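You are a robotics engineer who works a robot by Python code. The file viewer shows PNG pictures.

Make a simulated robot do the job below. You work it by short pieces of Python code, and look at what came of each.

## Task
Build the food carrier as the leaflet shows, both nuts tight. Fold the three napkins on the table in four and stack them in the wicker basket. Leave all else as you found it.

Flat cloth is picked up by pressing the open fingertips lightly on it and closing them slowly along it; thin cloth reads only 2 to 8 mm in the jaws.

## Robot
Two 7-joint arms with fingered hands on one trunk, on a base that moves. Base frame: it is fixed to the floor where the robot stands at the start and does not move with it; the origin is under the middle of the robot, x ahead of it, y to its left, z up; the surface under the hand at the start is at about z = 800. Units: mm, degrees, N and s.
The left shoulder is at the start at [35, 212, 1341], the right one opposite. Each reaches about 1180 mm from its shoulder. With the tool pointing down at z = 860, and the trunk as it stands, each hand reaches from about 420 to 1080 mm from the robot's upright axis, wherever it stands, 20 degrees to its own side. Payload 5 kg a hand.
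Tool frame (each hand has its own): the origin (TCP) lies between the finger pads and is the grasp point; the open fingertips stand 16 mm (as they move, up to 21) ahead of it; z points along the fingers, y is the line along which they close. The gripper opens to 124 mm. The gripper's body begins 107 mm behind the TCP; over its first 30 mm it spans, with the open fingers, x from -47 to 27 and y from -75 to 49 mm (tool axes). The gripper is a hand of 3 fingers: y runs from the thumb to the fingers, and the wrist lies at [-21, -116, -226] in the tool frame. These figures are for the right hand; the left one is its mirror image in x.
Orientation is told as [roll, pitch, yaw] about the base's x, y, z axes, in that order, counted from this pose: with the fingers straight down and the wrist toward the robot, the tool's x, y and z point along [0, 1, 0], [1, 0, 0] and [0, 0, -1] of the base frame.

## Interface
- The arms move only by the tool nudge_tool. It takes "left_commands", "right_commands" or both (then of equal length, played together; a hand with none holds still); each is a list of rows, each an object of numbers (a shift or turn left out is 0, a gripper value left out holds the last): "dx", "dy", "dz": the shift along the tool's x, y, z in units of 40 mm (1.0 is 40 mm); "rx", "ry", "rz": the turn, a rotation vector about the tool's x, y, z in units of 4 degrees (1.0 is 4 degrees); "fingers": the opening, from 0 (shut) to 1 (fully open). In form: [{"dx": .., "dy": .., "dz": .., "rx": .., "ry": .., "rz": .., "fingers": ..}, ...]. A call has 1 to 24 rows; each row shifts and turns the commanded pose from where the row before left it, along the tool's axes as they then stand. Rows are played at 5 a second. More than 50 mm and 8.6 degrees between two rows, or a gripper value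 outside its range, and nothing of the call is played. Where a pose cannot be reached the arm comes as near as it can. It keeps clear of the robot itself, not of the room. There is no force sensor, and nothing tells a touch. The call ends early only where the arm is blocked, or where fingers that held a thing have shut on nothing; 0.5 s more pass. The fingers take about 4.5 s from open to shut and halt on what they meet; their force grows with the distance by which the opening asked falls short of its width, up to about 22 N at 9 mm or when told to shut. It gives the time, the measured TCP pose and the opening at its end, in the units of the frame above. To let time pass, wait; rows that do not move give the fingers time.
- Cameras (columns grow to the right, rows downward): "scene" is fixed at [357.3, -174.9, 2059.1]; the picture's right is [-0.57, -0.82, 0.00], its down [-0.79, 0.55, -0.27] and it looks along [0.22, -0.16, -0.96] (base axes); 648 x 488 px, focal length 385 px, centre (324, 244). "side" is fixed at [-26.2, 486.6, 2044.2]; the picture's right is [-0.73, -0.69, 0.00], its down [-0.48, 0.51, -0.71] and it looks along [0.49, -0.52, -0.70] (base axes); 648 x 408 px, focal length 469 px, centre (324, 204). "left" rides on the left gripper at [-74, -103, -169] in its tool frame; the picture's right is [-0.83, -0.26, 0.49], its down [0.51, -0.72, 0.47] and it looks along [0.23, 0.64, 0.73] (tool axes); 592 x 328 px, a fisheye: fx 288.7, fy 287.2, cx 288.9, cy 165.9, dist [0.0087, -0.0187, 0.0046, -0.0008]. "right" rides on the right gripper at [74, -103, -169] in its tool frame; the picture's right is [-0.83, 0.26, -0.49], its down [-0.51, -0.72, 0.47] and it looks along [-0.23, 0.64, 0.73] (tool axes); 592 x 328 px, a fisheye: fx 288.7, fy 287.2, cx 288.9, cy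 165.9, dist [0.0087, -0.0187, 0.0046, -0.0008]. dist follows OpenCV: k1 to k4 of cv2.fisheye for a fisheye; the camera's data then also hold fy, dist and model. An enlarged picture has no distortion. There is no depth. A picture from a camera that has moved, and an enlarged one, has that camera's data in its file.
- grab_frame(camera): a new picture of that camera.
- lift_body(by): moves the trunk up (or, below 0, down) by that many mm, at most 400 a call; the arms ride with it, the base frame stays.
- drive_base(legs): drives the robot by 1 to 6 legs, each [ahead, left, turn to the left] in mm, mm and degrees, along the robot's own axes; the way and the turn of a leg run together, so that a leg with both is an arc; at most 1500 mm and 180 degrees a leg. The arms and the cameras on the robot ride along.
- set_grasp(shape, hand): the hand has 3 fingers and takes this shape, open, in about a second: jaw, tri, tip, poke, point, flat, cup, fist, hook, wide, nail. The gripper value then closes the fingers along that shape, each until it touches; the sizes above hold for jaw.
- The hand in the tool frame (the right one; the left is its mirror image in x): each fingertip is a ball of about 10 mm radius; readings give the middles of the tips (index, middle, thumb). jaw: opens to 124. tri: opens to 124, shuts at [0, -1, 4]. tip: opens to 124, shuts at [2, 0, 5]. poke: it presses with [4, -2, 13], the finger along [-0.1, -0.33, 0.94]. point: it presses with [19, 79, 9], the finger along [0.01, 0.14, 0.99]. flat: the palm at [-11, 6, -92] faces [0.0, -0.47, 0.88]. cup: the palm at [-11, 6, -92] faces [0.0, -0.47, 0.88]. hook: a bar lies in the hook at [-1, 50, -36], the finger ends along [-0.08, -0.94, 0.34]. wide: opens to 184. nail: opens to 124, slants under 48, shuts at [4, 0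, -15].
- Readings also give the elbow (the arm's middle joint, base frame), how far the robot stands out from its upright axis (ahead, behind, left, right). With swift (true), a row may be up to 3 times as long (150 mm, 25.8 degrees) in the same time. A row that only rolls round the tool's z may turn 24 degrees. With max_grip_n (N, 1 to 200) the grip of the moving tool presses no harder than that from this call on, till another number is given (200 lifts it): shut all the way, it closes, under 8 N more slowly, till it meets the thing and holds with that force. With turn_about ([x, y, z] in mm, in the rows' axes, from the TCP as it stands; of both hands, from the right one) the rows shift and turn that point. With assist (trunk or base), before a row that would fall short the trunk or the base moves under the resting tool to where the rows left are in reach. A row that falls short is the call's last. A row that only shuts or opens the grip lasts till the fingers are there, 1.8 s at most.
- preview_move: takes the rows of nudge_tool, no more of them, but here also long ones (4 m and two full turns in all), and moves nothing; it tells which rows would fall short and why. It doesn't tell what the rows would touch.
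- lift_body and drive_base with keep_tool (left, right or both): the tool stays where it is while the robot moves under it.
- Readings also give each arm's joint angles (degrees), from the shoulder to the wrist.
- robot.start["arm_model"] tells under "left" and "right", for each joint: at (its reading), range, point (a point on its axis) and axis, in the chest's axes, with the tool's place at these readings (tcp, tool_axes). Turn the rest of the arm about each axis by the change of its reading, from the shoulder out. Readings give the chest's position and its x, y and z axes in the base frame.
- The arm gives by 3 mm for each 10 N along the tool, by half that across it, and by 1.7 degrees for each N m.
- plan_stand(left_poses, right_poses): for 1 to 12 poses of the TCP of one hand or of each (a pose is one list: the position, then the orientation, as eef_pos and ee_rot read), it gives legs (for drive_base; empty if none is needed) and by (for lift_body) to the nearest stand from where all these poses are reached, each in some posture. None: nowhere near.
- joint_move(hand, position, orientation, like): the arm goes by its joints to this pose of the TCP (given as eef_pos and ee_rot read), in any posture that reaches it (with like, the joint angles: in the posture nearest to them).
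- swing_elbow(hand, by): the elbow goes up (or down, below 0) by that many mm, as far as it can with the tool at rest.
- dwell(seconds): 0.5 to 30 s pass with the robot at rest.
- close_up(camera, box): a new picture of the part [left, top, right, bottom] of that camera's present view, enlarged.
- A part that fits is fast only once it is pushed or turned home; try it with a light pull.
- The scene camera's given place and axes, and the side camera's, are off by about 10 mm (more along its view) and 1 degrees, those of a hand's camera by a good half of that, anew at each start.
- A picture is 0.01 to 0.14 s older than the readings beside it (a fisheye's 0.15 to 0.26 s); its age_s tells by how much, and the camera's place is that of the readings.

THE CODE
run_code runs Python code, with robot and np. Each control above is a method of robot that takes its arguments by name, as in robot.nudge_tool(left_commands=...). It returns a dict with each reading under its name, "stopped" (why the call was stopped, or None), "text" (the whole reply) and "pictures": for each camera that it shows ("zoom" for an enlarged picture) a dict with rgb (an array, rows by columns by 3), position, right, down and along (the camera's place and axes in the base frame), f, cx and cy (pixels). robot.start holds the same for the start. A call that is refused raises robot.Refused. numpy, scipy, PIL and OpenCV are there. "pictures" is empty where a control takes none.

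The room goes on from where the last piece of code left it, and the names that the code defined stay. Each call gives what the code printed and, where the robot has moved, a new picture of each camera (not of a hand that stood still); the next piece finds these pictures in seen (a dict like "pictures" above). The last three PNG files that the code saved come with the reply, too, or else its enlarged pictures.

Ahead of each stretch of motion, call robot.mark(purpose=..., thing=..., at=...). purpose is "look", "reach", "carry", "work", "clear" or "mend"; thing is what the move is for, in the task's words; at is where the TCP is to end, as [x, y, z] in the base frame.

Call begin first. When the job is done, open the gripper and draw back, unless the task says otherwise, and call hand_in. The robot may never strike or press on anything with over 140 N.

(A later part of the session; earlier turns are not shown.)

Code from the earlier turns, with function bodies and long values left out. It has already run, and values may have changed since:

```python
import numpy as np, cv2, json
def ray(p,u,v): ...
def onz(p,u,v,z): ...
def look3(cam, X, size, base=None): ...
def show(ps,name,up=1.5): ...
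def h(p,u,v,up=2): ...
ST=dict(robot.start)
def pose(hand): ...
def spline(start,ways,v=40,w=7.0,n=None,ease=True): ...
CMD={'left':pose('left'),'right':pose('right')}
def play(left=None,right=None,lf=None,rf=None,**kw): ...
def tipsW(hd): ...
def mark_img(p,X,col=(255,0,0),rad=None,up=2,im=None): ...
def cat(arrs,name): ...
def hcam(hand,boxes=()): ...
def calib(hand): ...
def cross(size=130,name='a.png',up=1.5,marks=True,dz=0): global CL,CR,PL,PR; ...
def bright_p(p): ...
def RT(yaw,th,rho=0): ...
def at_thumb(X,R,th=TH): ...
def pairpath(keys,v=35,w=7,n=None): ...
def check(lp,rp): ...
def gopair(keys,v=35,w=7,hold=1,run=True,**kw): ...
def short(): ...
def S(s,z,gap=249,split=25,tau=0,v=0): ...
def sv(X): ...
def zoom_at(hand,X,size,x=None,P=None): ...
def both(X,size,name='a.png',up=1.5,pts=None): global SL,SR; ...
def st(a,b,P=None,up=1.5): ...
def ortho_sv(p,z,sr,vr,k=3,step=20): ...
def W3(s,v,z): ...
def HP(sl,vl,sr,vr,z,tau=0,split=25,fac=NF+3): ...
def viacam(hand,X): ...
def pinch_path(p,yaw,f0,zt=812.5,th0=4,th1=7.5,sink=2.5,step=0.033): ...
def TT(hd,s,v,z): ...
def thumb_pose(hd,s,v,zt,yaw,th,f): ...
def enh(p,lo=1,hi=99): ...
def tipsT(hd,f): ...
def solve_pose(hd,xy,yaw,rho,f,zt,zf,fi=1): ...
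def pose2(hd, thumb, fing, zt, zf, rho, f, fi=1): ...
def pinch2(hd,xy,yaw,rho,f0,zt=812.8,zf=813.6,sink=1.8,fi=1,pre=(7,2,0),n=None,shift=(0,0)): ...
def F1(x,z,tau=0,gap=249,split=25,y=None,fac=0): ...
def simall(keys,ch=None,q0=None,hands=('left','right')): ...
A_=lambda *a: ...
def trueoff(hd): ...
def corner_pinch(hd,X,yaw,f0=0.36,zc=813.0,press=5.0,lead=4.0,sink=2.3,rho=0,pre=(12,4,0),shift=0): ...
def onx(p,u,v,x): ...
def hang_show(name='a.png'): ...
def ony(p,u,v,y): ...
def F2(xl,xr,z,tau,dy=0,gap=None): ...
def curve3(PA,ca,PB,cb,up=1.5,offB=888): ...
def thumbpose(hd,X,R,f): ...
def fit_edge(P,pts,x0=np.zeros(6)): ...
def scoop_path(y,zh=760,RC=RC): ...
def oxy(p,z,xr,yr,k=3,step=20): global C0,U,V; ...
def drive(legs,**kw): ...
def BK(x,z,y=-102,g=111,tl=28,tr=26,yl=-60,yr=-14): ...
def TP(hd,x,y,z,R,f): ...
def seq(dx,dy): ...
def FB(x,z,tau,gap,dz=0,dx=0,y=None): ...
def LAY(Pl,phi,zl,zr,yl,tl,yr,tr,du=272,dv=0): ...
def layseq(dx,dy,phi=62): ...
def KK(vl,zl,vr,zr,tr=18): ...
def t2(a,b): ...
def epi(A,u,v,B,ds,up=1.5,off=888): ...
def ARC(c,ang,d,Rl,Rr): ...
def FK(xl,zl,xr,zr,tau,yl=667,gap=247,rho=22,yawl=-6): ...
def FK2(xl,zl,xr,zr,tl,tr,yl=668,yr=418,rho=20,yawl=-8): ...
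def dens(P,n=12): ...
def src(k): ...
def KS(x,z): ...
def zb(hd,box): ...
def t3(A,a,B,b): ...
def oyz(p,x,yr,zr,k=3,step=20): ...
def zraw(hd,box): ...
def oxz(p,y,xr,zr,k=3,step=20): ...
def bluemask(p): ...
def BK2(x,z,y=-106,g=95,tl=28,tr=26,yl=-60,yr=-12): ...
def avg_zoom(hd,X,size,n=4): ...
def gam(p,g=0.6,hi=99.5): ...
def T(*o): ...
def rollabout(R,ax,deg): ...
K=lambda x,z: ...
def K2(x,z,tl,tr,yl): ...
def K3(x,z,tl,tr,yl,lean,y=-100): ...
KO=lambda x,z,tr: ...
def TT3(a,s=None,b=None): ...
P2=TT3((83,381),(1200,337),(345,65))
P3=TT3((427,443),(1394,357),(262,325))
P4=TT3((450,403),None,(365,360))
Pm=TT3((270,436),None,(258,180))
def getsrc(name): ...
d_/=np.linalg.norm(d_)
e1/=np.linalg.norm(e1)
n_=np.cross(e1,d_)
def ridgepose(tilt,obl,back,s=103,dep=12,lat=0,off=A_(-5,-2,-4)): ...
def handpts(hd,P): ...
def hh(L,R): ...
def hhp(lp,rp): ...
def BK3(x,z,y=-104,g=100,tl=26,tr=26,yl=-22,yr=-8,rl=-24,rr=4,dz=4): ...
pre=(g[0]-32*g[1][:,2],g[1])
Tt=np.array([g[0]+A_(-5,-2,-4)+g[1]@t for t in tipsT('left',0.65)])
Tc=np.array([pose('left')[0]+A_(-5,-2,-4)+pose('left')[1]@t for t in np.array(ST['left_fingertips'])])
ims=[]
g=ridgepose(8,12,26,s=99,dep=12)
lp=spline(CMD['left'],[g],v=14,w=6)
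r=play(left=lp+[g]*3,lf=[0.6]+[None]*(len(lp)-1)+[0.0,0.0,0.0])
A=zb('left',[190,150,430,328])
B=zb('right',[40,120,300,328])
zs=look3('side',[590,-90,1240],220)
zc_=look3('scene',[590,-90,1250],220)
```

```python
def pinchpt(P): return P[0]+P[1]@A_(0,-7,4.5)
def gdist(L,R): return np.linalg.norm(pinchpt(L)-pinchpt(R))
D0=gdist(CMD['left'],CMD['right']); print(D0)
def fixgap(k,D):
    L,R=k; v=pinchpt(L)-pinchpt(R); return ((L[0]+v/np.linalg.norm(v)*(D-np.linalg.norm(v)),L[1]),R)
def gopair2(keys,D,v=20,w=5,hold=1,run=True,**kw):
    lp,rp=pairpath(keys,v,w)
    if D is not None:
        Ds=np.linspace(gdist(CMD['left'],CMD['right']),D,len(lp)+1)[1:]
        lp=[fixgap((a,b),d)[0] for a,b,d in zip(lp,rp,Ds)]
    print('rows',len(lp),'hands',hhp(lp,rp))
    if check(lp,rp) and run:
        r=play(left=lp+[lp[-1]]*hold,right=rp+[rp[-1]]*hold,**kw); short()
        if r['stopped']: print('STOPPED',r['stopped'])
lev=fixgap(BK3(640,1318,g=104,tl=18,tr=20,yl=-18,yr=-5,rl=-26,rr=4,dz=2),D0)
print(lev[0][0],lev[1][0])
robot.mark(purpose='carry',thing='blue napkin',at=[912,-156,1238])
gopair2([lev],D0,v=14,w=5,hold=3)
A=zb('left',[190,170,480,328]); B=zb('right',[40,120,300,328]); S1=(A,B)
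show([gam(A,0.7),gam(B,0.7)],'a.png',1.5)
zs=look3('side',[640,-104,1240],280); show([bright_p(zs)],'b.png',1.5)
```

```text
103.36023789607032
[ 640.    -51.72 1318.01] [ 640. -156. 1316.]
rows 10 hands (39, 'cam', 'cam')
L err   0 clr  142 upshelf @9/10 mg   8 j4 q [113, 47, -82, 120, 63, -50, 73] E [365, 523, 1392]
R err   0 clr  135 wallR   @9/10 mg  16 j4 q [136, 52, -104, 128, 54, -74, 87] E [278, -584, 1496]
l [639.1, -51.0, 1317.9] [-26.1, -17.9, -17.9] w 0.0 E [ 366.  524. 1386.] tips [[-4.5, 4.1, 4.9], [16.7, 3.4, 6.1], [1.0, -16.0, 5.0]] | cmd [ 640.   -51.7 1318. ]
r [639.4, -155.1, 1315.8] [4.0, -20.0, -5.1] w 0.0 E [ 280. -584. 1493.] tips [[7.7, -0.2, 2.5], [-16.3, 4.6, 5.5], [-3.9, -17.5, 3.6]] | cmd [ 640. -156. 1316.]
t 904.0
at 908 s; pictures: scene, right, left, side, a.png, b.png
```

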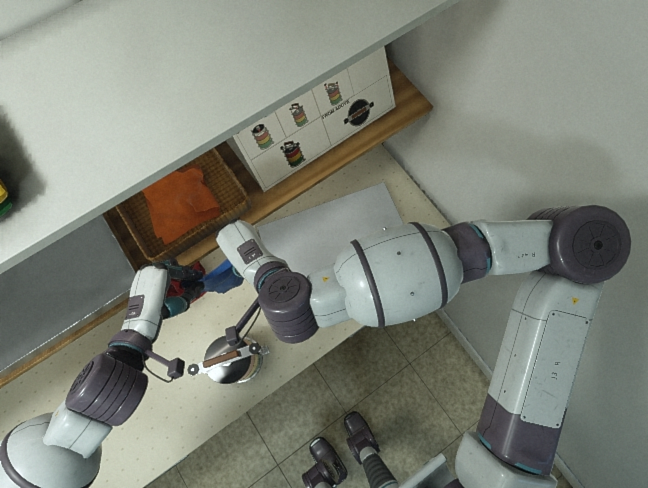

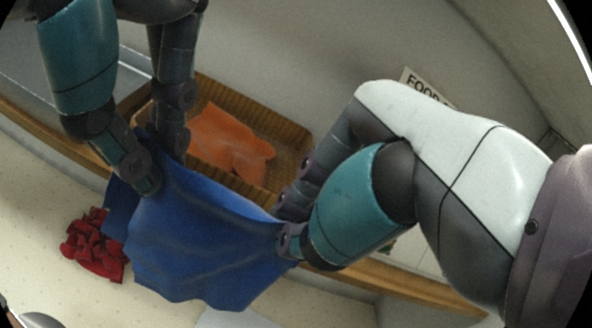

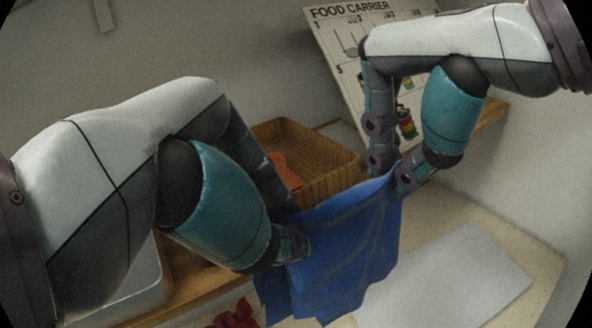

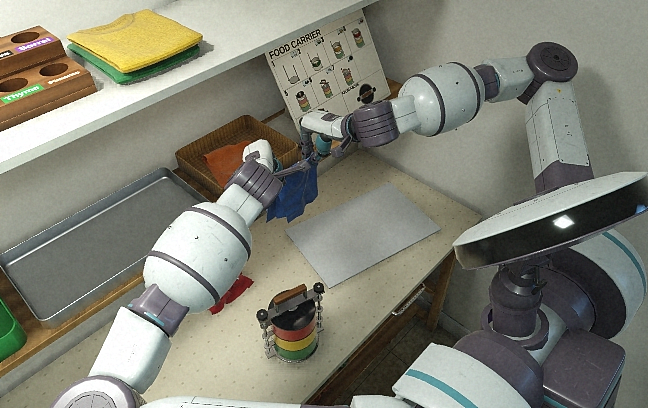

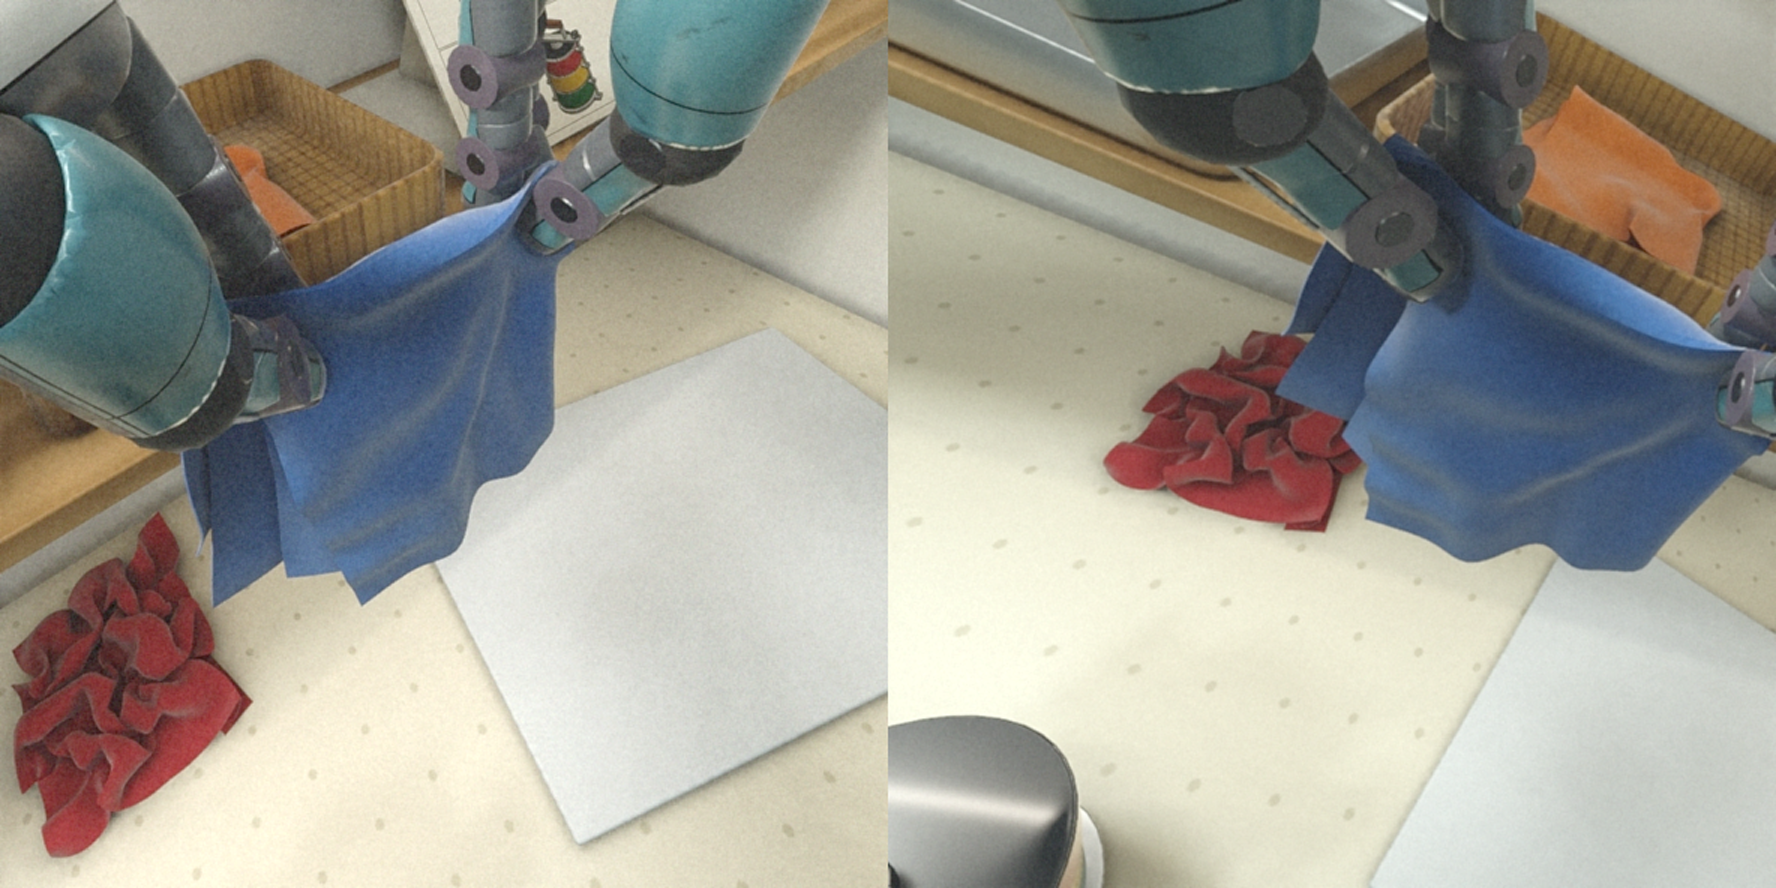

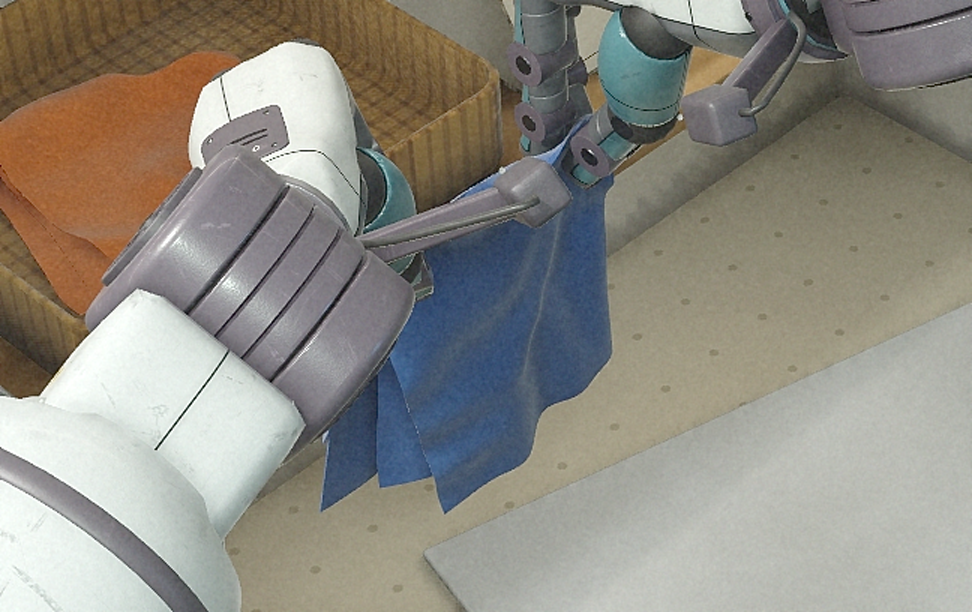

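```python
gp=pose('left')[0]+A_(-5,-2,-8)
def TT4(a,b,s=None):
    o=[h(A,*a,1.5),h(B,b[0]-888,b[1],1.5)]
    if s: o.append(h(zs,*s,1.5))
    return T(*o)
C=[TT4((361,605),(1366,519),(445,513)),TT4((287,577),(1343,433),(380,488)),TT4((214,607),(1277,397),(322,511)),TT4((198,555),(1283,333))]
E=TT4((552,432),(1640,571),(611,357))
C=np.array(C); print(np.linalg.norm(C[:,None]-C[None],axis=2).round())
print('from apex',[round(np.linalg.norm(c-pose('right')[0]-A_(-6,0,-8))) for c in C])
cat([oyz(A,630,(-200,20),(1130,1350),3),oyz(B,630,(-200,20),(1130,1350),3)],'a.png')
```

```text
[ 627.9  -61.4 1145.1] [6.1, 5.7, 1.7] d from grip 165
[ 645.1  -37.6 1168.6] [6.5, 6.4, 1.8] d from grip 143
[ 651.4   -7.4 1170. ] [5.6, 4.8, 1.3] d from grip 148
[ 637.5  -10.  1228.9] [4.9, 4.9] d from grip 92
[ 627.  -175.6 1170.8] [7.3, 7.6, 3.7] d from grip 186
[[ 0. 38. 64. 99.]
 [38.  0. 31. 67.]
 [64. 31.  0. 61.]
 [99. 67. 61.  0.]]
from apex [188, 183, 203, 165]
at 908 s; pictures: a.png
```

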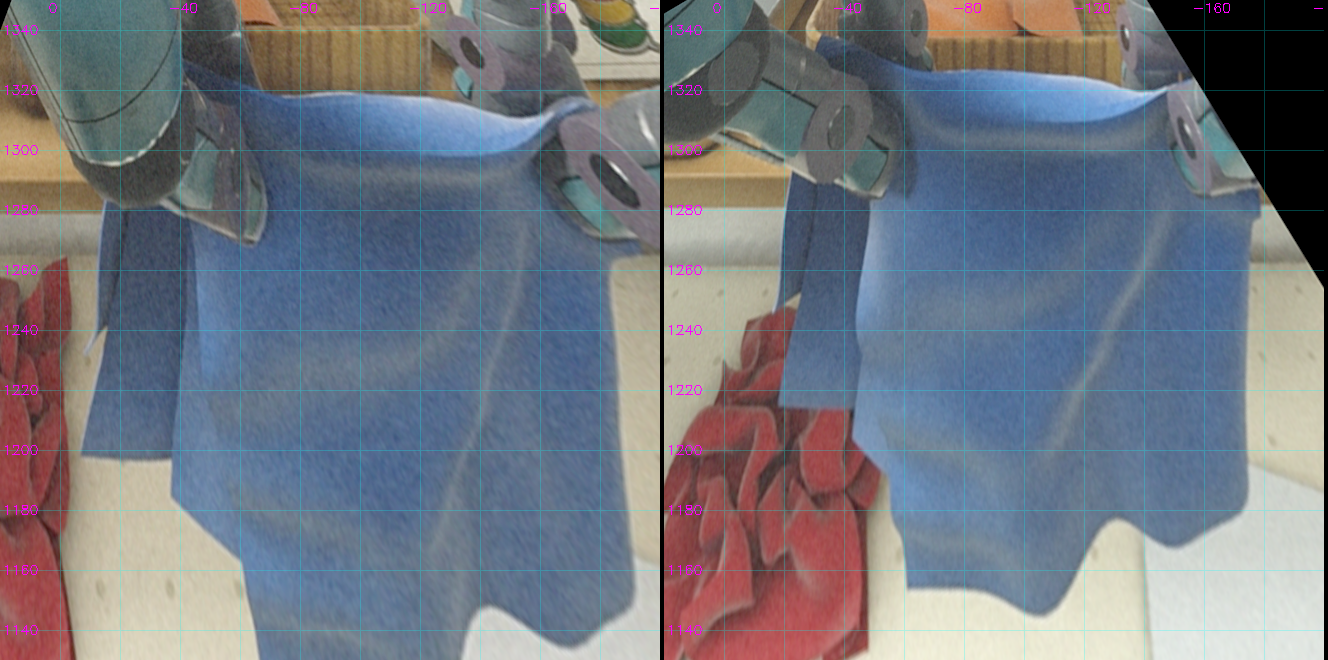

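```python
Ap=pose('right')[0]+A_(-6,-1,-9)
def setridge(head,down):
    global d_,e1,n_
    d_=A_(np.cos(np.radians(head))*np.cos(np.radians(down)),np.sin(np.radians(head))*np.cos(np.radians(down)),-np.sin(np.radians(down))); e1=np.cross(d_,[0,0,1.]); e1/=np.linalg.norm(e1); n_=np.cross(e1,d_)
setridge(93,27)
g1=ridgepose(20,12,26,s=99,dep=8); print(g1[0],gdist(g1,CMD['right']),hh(g1,CMD['right']))
g2=ridgepose(38,12,26,s=99,dep=8); print(hh(g2,CMD['right']))
lp=spline(CMD['left'],[g1],v=14,w=6); lp=[fixgap((a,CMD['right']),D0-1)[0] for a in lp]
print(check(lp+spline(g1,[g2]),None))
robot.mark(purpose='mend',thing='blue napkin: shift the fold to even the corners',at=list(g1[0].round()))
r=play(left=lp+[lp[-1]]*4,lf=[None]*len(lp)+[0.7]); short(); print(r['stopped'])
A=zb('left',[190,150,480,328]); B=zb('right',[40,120,300,328]); S1=(A,B)
show([gam(A,0.7),gam(B,0.7)],'a.png',1.5)
zs=look3('side',[630,-104,1240],240); zc_=look3('scene',[630,-100,1270],200); show([bright_p(zc_),bright_p(zs)],'b.png',1.3)
```

```text
[ 632.79  -66.19 1261.36] 101.09146256081871 (71, 'fing', 'thumb')
(70, 'fing', 'thumb')
L err   0 clr  120 basket  @5/10 mg  11 j4 q [80, 46, -71, 132, -4, -55, 113] E [346, 519, 1204]
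True
l [631.8, -64.1, 1261.2] [-50.7, -23.2, 1.0] w 86.7 E [ 345.  540. 1262.] tips [[-7.6, 53.0, 5.4], [14.9, 52.6, 4.7], [1.5, -54.0, 3.8]] | cmd [ 632.7  -65.1 1260.7]
r [639.5, -155.4, 1315.7] [3.9, -20.0, -5.0] w 0.0 E [ 280. -584. 1495.] tips [[7.7, -0.2, 2.5], [-16.3, 4.6, 5.5], [-3.9, -17.5, 3.6]] | cmd [ 640. -156. 1316.]
t 915.7
None
at 917 s; pictures: scene, left, side, a.png, b.png
```

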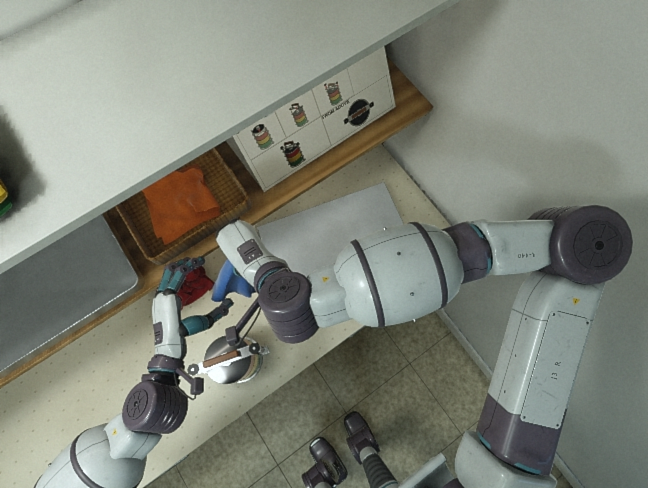

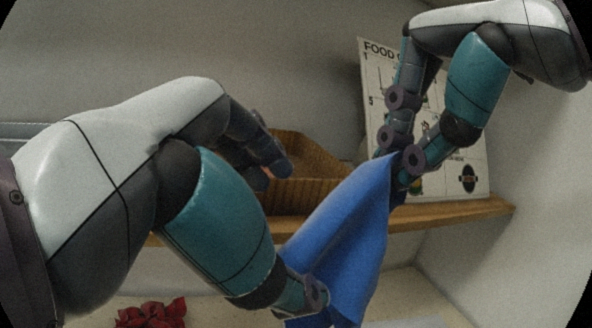

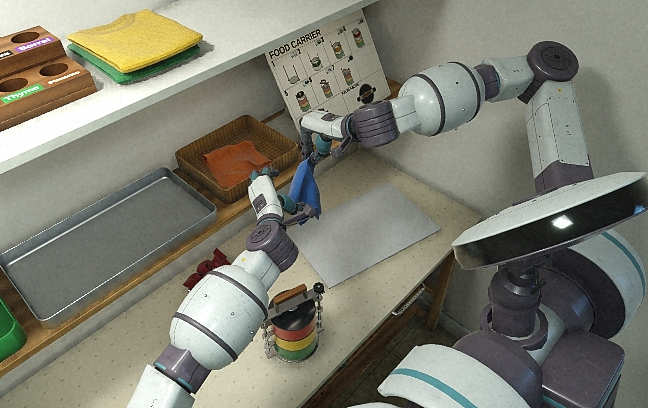

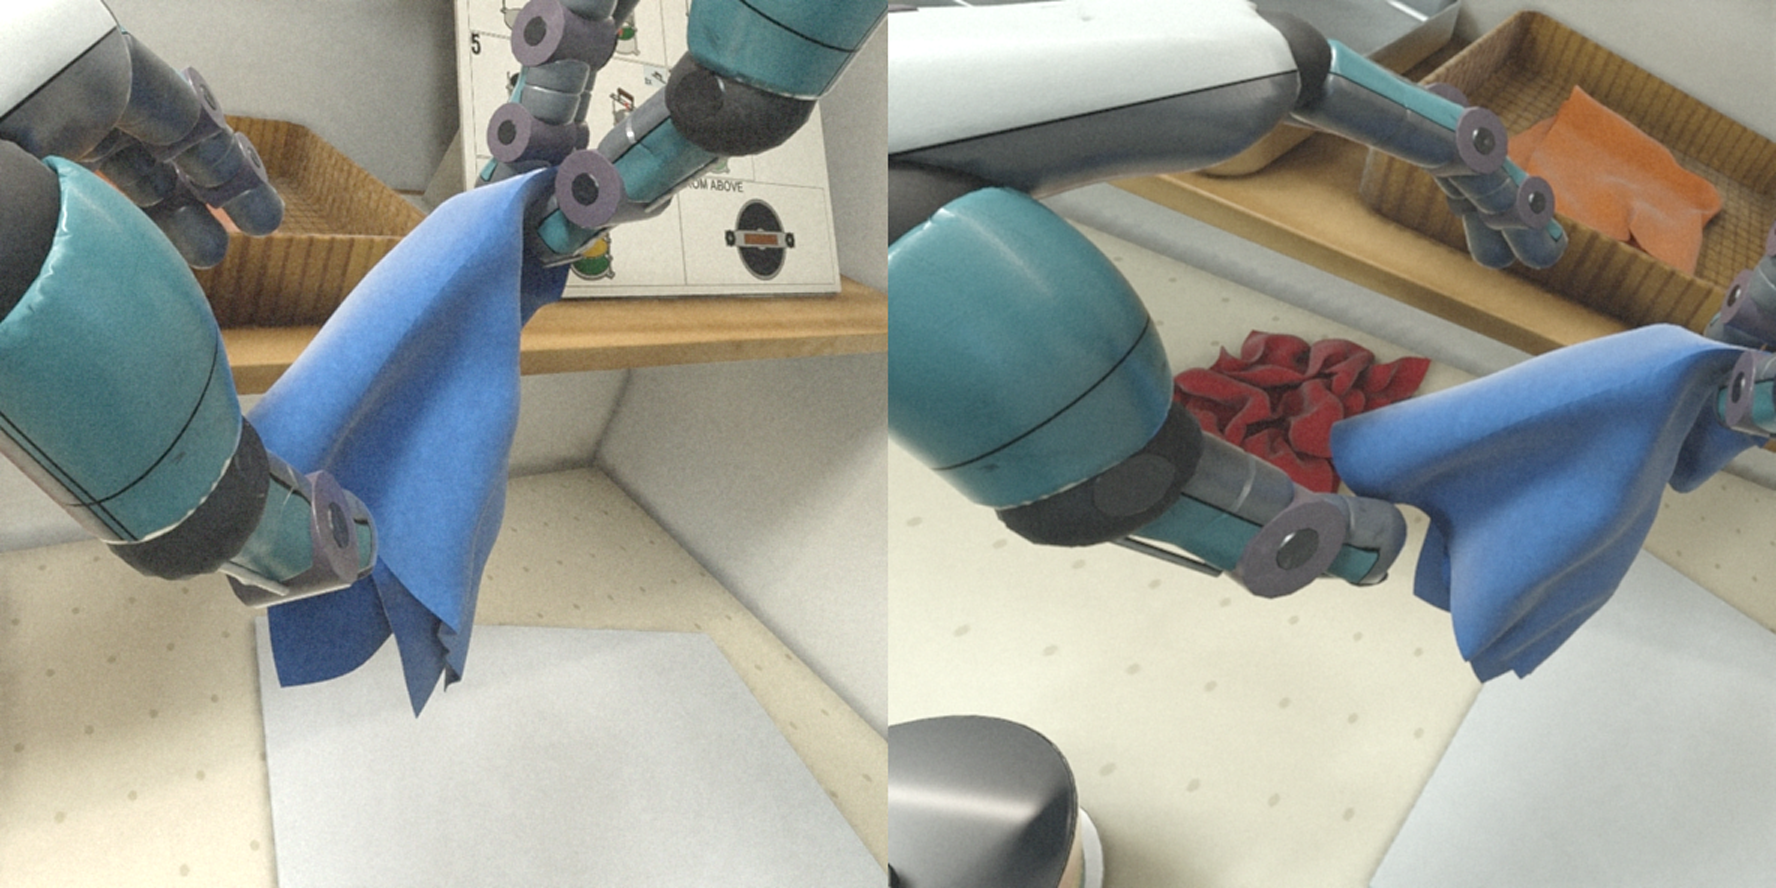

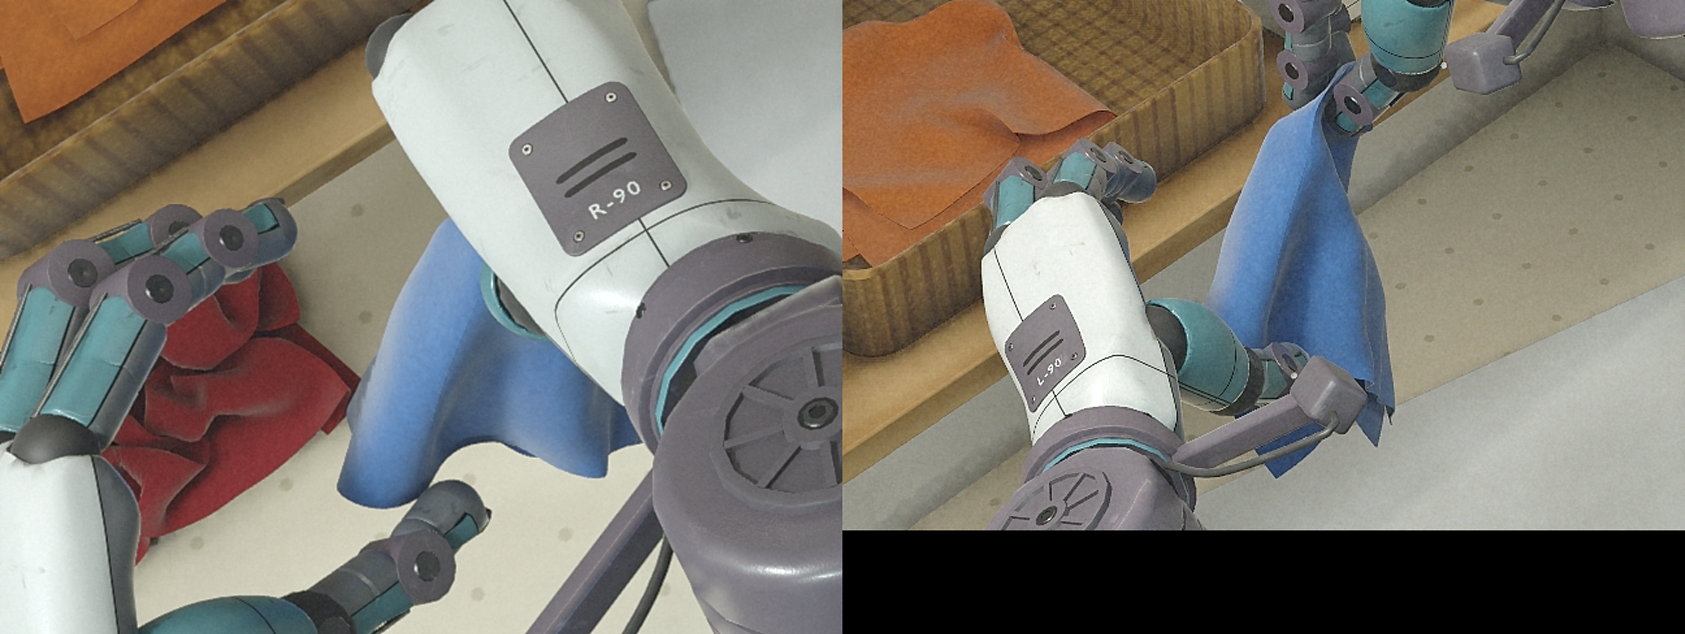

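```python
gp=Ap
def TQ(b=None,c=None,a=None,s=None):
    o=[]
    if b: o.append(h(B,b[0]-888,b[1],1.5))
    if c: o.append(h(zc_,*c,1.3))
    if a: o.append(h(A,*a,1.5))
    if s: o.append(h(zs,s[0]-842,s[1],1.3))
    return T(*o)
Q=[TQ((1333,423),(338,487)),TQ((1346,490),(388,508)),TQ((1395,502),(435,470)),TQ((1440,514),(490,442)),TQ((1455,620),(560,468)),TQ((1468,660),(605,476),(455,628),(1370,385))]
L1=TQ((1521,679),None,(445,691),(1392,425)); L2=TQ((1485,681),None,(417,716),(1378,447)); L3=TQ((1416,595),None,(281,686),(1277,478))
print('thumb tip',tipsW('left')[2]); TQ((1368,540),(452,517))
print([round(np.linalg.norm(Q[i+1]-Q[i])) for i in range(5)],round(np.linalg.norm(Q[-1]-L1)))
def onsph(p,u,v,up,R):
    o,dv=ray(p,(u+.5)/up-.5,(v+.5)/up-.5) if False else (None,None)
B2=zb('right',[140,200,240,300]); show([gam(B2,0.6)],'a.png',1.5)
```

```text
[ 604.3  -47.6 1251.1] [0.7, 0.7] d from grip 125
[ 591.2  -58.2 1244.1] [1.5, 1.5] d from grip 124
[ 595.3  -73.6 1237.2] [0.8, 0.8] d from grip 114
[ 594.3  -90.  1237.3] [4.0, 4.0] d from grip 104
[ 578.  -105.5 1216. ] [0.6, 0.6] d from grip 118
[ 571.8 -115.7 1196.9] [4.2, 0.8, 5.1, 2.8] d from grip 132
[ 592.9 -149.9 1129. ] [6.5, 6.7, 1.3] d from grip 183
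[ 589.7 -136.3 1125.8] [6.9, 7.0, 0.9] d from grip 187
[ 619.1  -96.6 1112.7] [6.4, 6.9, 0.8] d from grip 204
thumb tip [ 583.61  -66.93 1236.65]
[ 574.5  -73.  1255.3] [0.4, 0.4] d from grip 114
[18, 17, 16, 31, 23] 79
at 917 s; pictures: a.png
```

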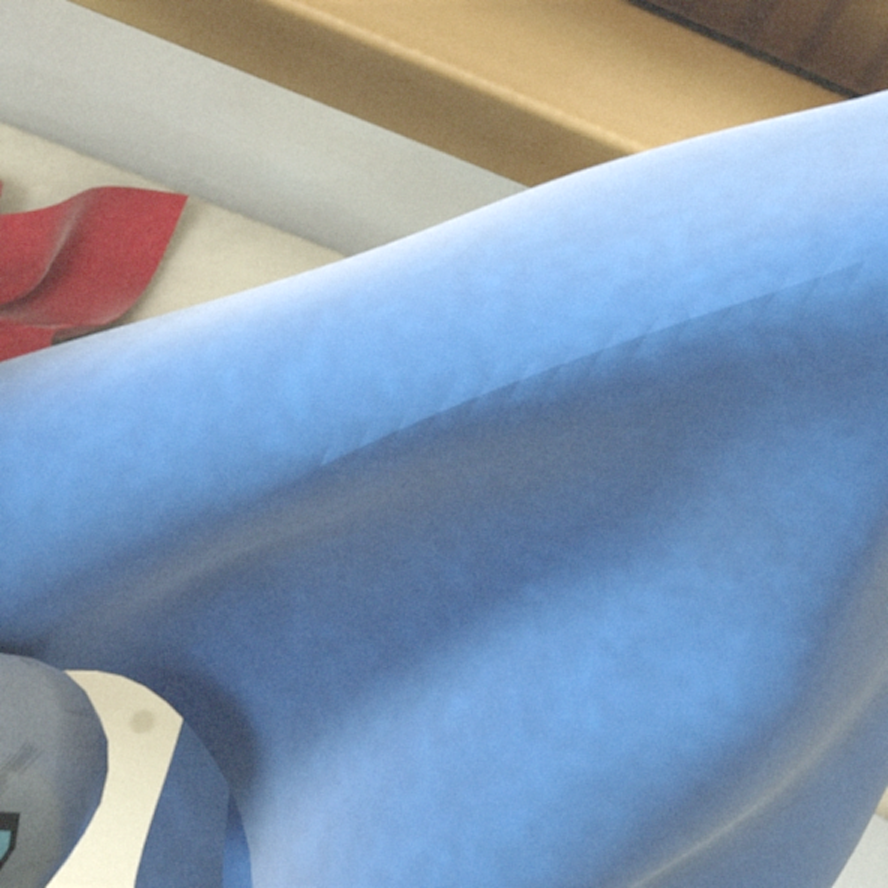

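```python
def bpt(b,z): return onz(B,(b[0]-888+.5)/1.5-.5,(b[1]+.5)/1.5-.5,z)
pts=[(1333,423),(1346,490),(1395,502),(1440,514),(1455,620)]
ims=[]
for p,up in((A,1.5),(zs,1.3),(zc_,1.3)):
    q=dict(p); q['rgb']=gam(p,0.7); im=None
    for z,col in((1250,(255,0,0)),(1235,(255,255,0)),(1220,(0,255,0)),(1205,(0,255,255))):
        im=mark_img(q,[bpt(b,z) for b in pts[:4]],col,1.0,up,im)
    im=mark_img(q,tipsW('left')+A_(-5,-2,-4),(255,0,255),10,up,im)
    ims.append(im)
for z in(1250,1235,1220,1205): print(z,[(bpt(b,z).round().tolist(),round(np.linalg.norm(bpt(b,z)-Ap))) for b in pts])
q=dict(B); q['rgb']=gam(B,0.7); imb=mark_img(q,tipsW('left')+A_(-5,-2,-4),(255,0,255),10,1.5)
show([ims[0],imb],'a.png',1); show(ims[1:],'b.png',1)
```

```text
1250 [([605.0, -47.0, 1250.0], 126), ([588.0, -60.0, 1250.0], 120), ([589.0, -74.0, 1250.0], 110), ([590.0, -86.0, 1250.0], 100), ([565.0, -102.0, 1250.0], 104)]
1235 [([614.0, -44.0, 1235.0], 135), ([596.0, -59.0, 1235.0], 127), ([597.0, -73.0, 1235.0], 116), ([598.0, -87.0, 1235.0], 106), ([571.0, -103.0, 1235.0], 109)]
1220 [([624.0, -41.0, 1220.0], 145), ([604.0, -57.0, 1220.0], 135), ([605.0, -72.0, 1220.0], 124), ([606.0, -87.0, 1220.0], 115), ([577.0, -105.0, 1220.0], 116)]
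1205 [([633.0, -38.0, 1205.0], 156), ([611.0, -55.0, 1205.0], 145), ([613.0, -71.0, 1205.0], 134), ([614.0, -87.0, 1205.0], 125), ([583.0, -106.0, 1205.0], 124)]
at 917 s; pictures: a.png, b.png
```

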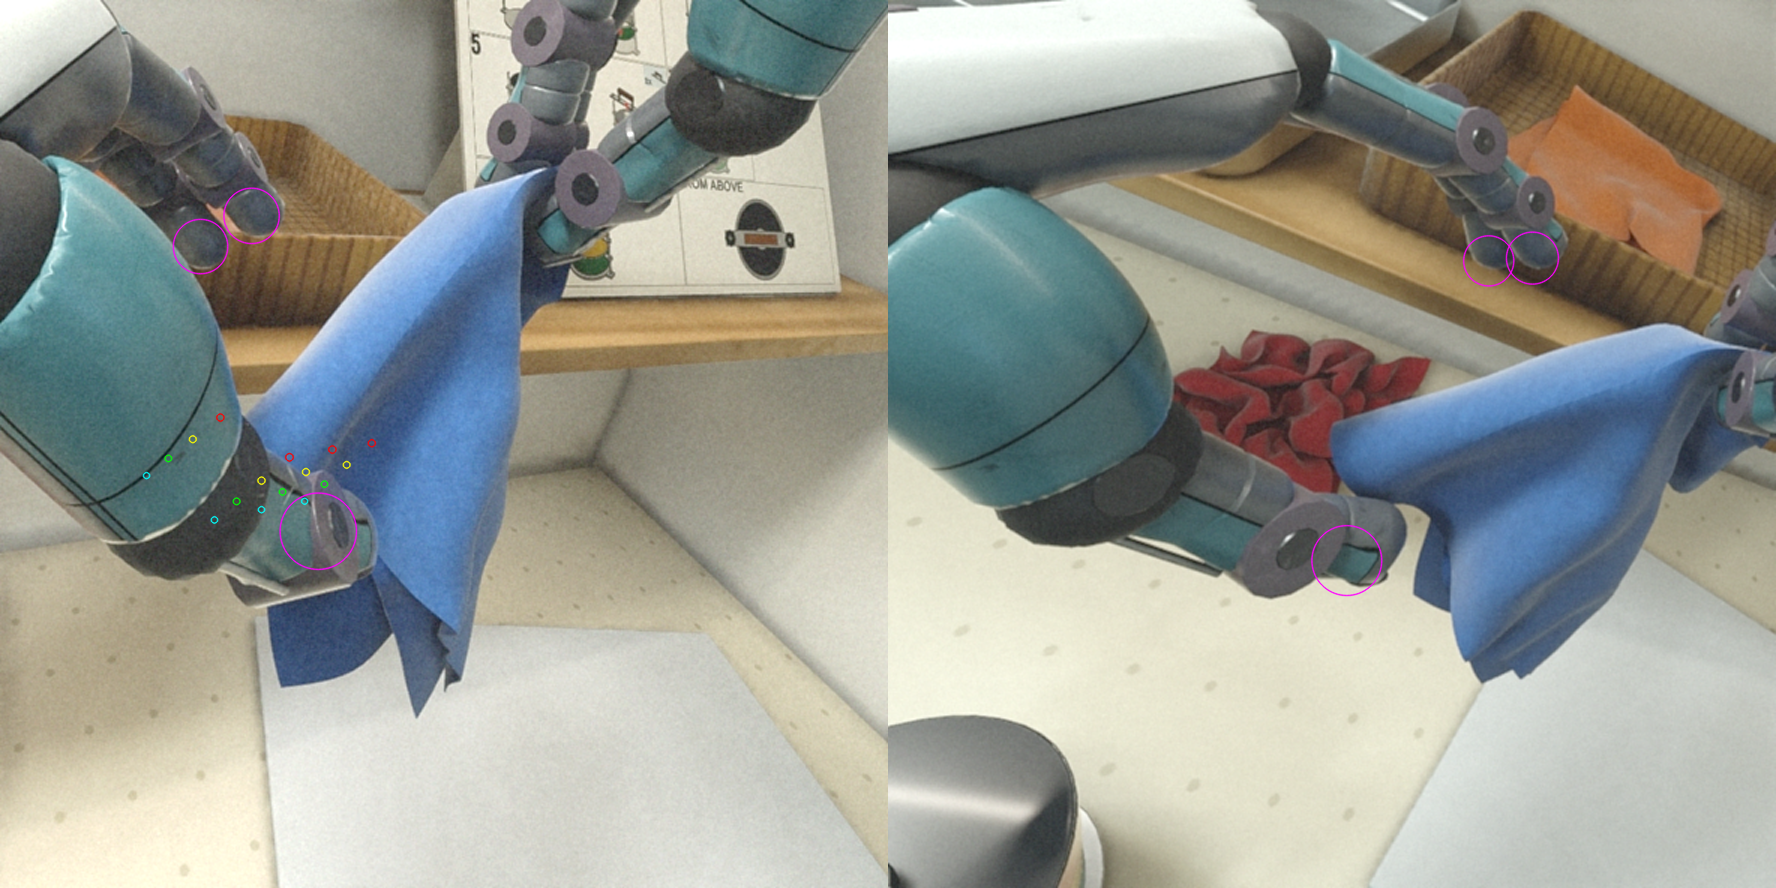

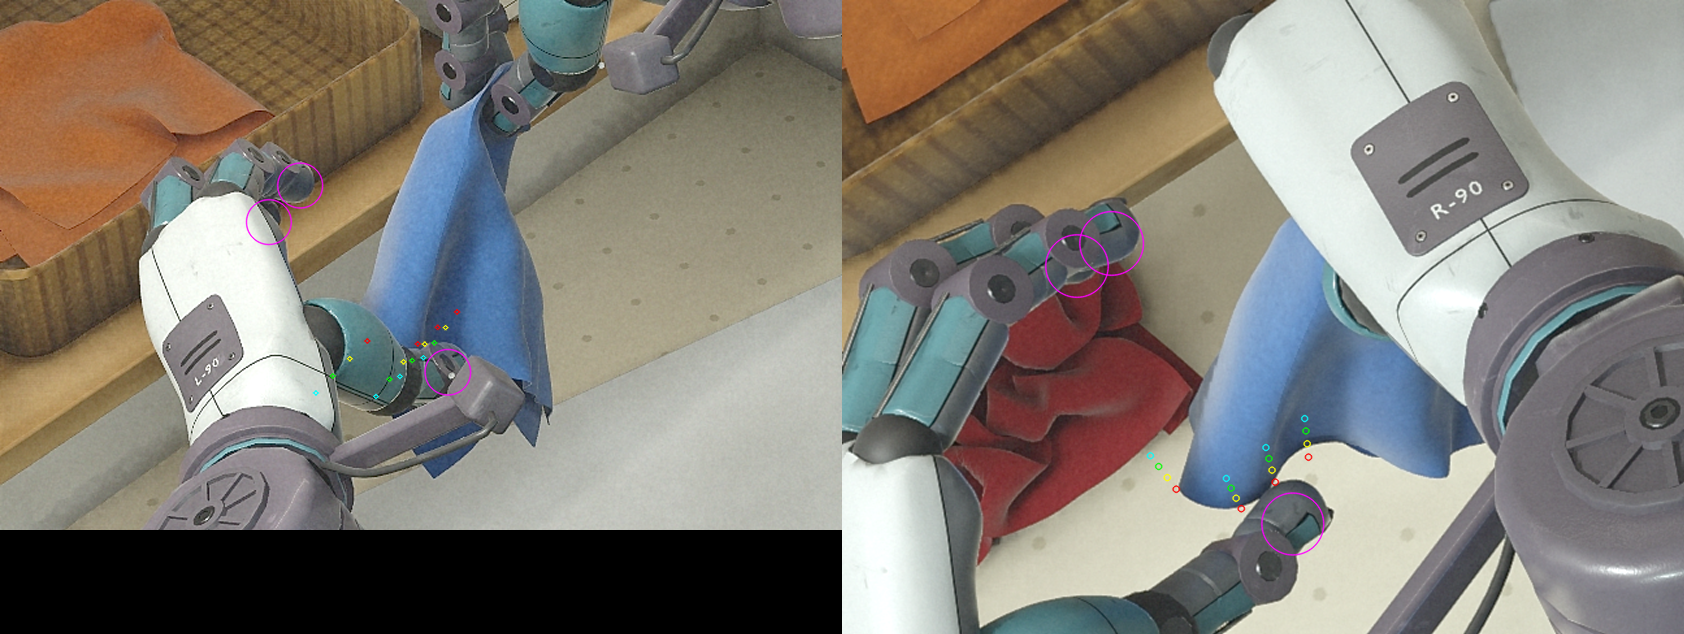

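```python
Ap=A_(633,-156,1307); setridge(106.6,35); OL=A_(-5,-2,-4)
def secR(tilt,obl,back): return ridgepose(tilt,obl,back)[1]
def secpose(R,f,e,n,d): return (Ap+e*e1+n*n_+d*d_-OL-R@tipsT('left',f)[2],R)
def sec(X): v=np.atleast_2d(X)-Ap; return np.c_[v@e1,v@n_,v@d_].round()
Rg=secR(40,5,24)
p1=secpose(Rg,0.55,-38,-14,110); p2=secpose(Rg,0.45,-23,-31,103)
for p,f in((p1,.55),(p2,.45)): print(p[0].round(),sec(p[0]+OL+tipsT('left',f)@Rg.T).tolist(),hh(p,CMD['right']))
l1=spline(CMD['left'],[p1],v=14,w=6); l2=spline(p1,[p2],v=8,w=6,ease=False)
print(len(l1),len(l2),check(l1+l2,None))
fs=list(np.linspace(0.7,0.55,len(l1)+1)[1:])+list(np.linspace(0.55,0.45,len(l2)+1)[1:])
for a,f in zip(l1+l2,fs): print(sec(a[0]+OL+tipsT('left',f)@a[1].T).tolist())
```

```text
[ 604.  -61. 1264.] [[27.0, 45.0, 94.0], [36.0, 39.0, 117.0], [-38.0, -14.0, 110.0]] (78, 'thumb', 'thumb')
[ 619.  -75. 1250.] [[33.0, 20.0, 88.0], [41.0, 14.0, 111.0], [-23.0, -31.0, 103.0]] (71, 'fing', 'thumb')
L err   0 clr  126 basket  @0/11 mg   6 j4 q [76, 34, -75, 134, -21, -86, 123] E [384, 438, 1149]
7 4 True
[[61.0, 19.0, 71.0], [72.0, 12.0, 91.0], [-29.0, -6.0, 120.0]]
[[56.0, 24.0, 75.0], [67.0, 18.0, 96.0], [-31.0, -9.0, 118.0]]
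[[50.0, 29.0, 79.0], [61.0, 23.0, 101.0], [-34.0, -11.0, 116.0]]
[[44.0, 34.0, 84.0], [54.0, 28.0, 105.0], [-35.0, -12.0, 114.0]]
[[38.0, 39.0, 88.0], [47.0, 33.0, 110.0], [-37.0, -14.0, 113.0]]
[[31.0, 43.0, 92.0], [40.0, 37.0, 114.0], [-38.0, -14.0, 111.0]]
[[27.0, 45.0, 94.0], [36.0, 39.0, 117.0], [-38.0, -14.0, 110.0]]
[[29.0, 39.0, 93.0], [37.0, 32.0, 115.0], [-34.0, -18.0, 108.0]]
[[30.0, 32.0, 91.0], [38.0, 26.0, 114.0], [-31.0, -23.0, 107.0]]
[[32.0, 26.0, 90.0], [40.0, 20.0, 112.0], [-27.0, -27.0, 105.0]]
[[33.0, 20.0, 88.0], [41.0, 14.0, 111.0], [-23.0, -31.0, 103.0]]
at 917 s; pictures: scene, side
```

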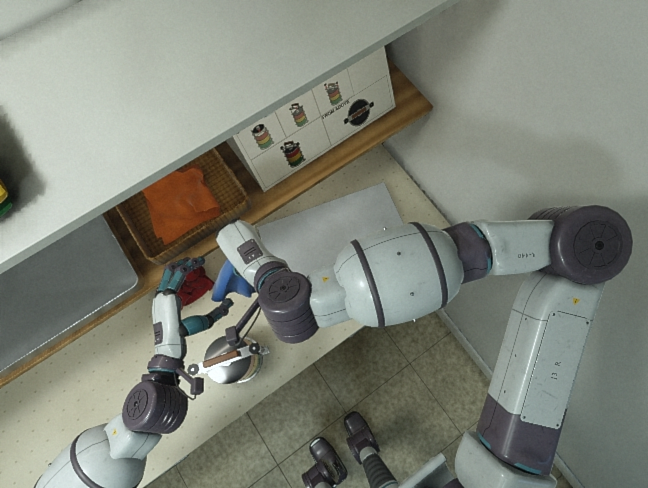

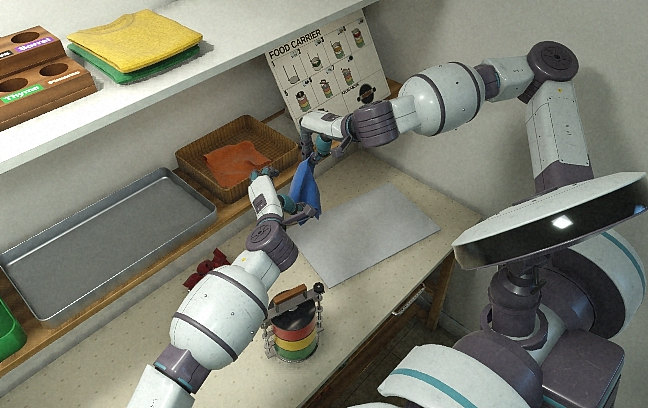

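```python
r=play(left=l1+l2+[p2],lf=fs); short(); print(r['stopped'])
A=zb('left',[190,150,480,328]); B=zb('right',[70,170,260,328]); S1=(A,B)
show([gam(A,0.7),gam(B,0.7)],'a.png',1.5)
zs=look3('side',[615,-90,1240],180); zc_=look3('scene',[615,-90,1250],160); show([bright_p(zc_),bright_p(zs)],'b.png',1.3)
```

```text
l [618.0, -74.4, 1250.0] [-63.8, -35.2, 37.6] w 55.1 E [ 382.  438. 1146.] tips [[-8.3, 37.0, 4.7], [14.7, 38.0, 4.9], [0.8, -37.5, 4.6]] | cmd [ 618.8  -74.9 1250.4]
r [639.5, -155.3, 1315.8] [3.9, -20.0, -5.0] w 0.0 E [ 279. -584. 1496.] tips [[7.7, -0.2, 2.5], [-16.3, 4.6, 5.5], [-3.9, -17.5, 3.6]] | cmd [ 640. -156. 1316.]
t 919.3
None
at 920 s; pictures: scene, left, side, a.png, b.png
```

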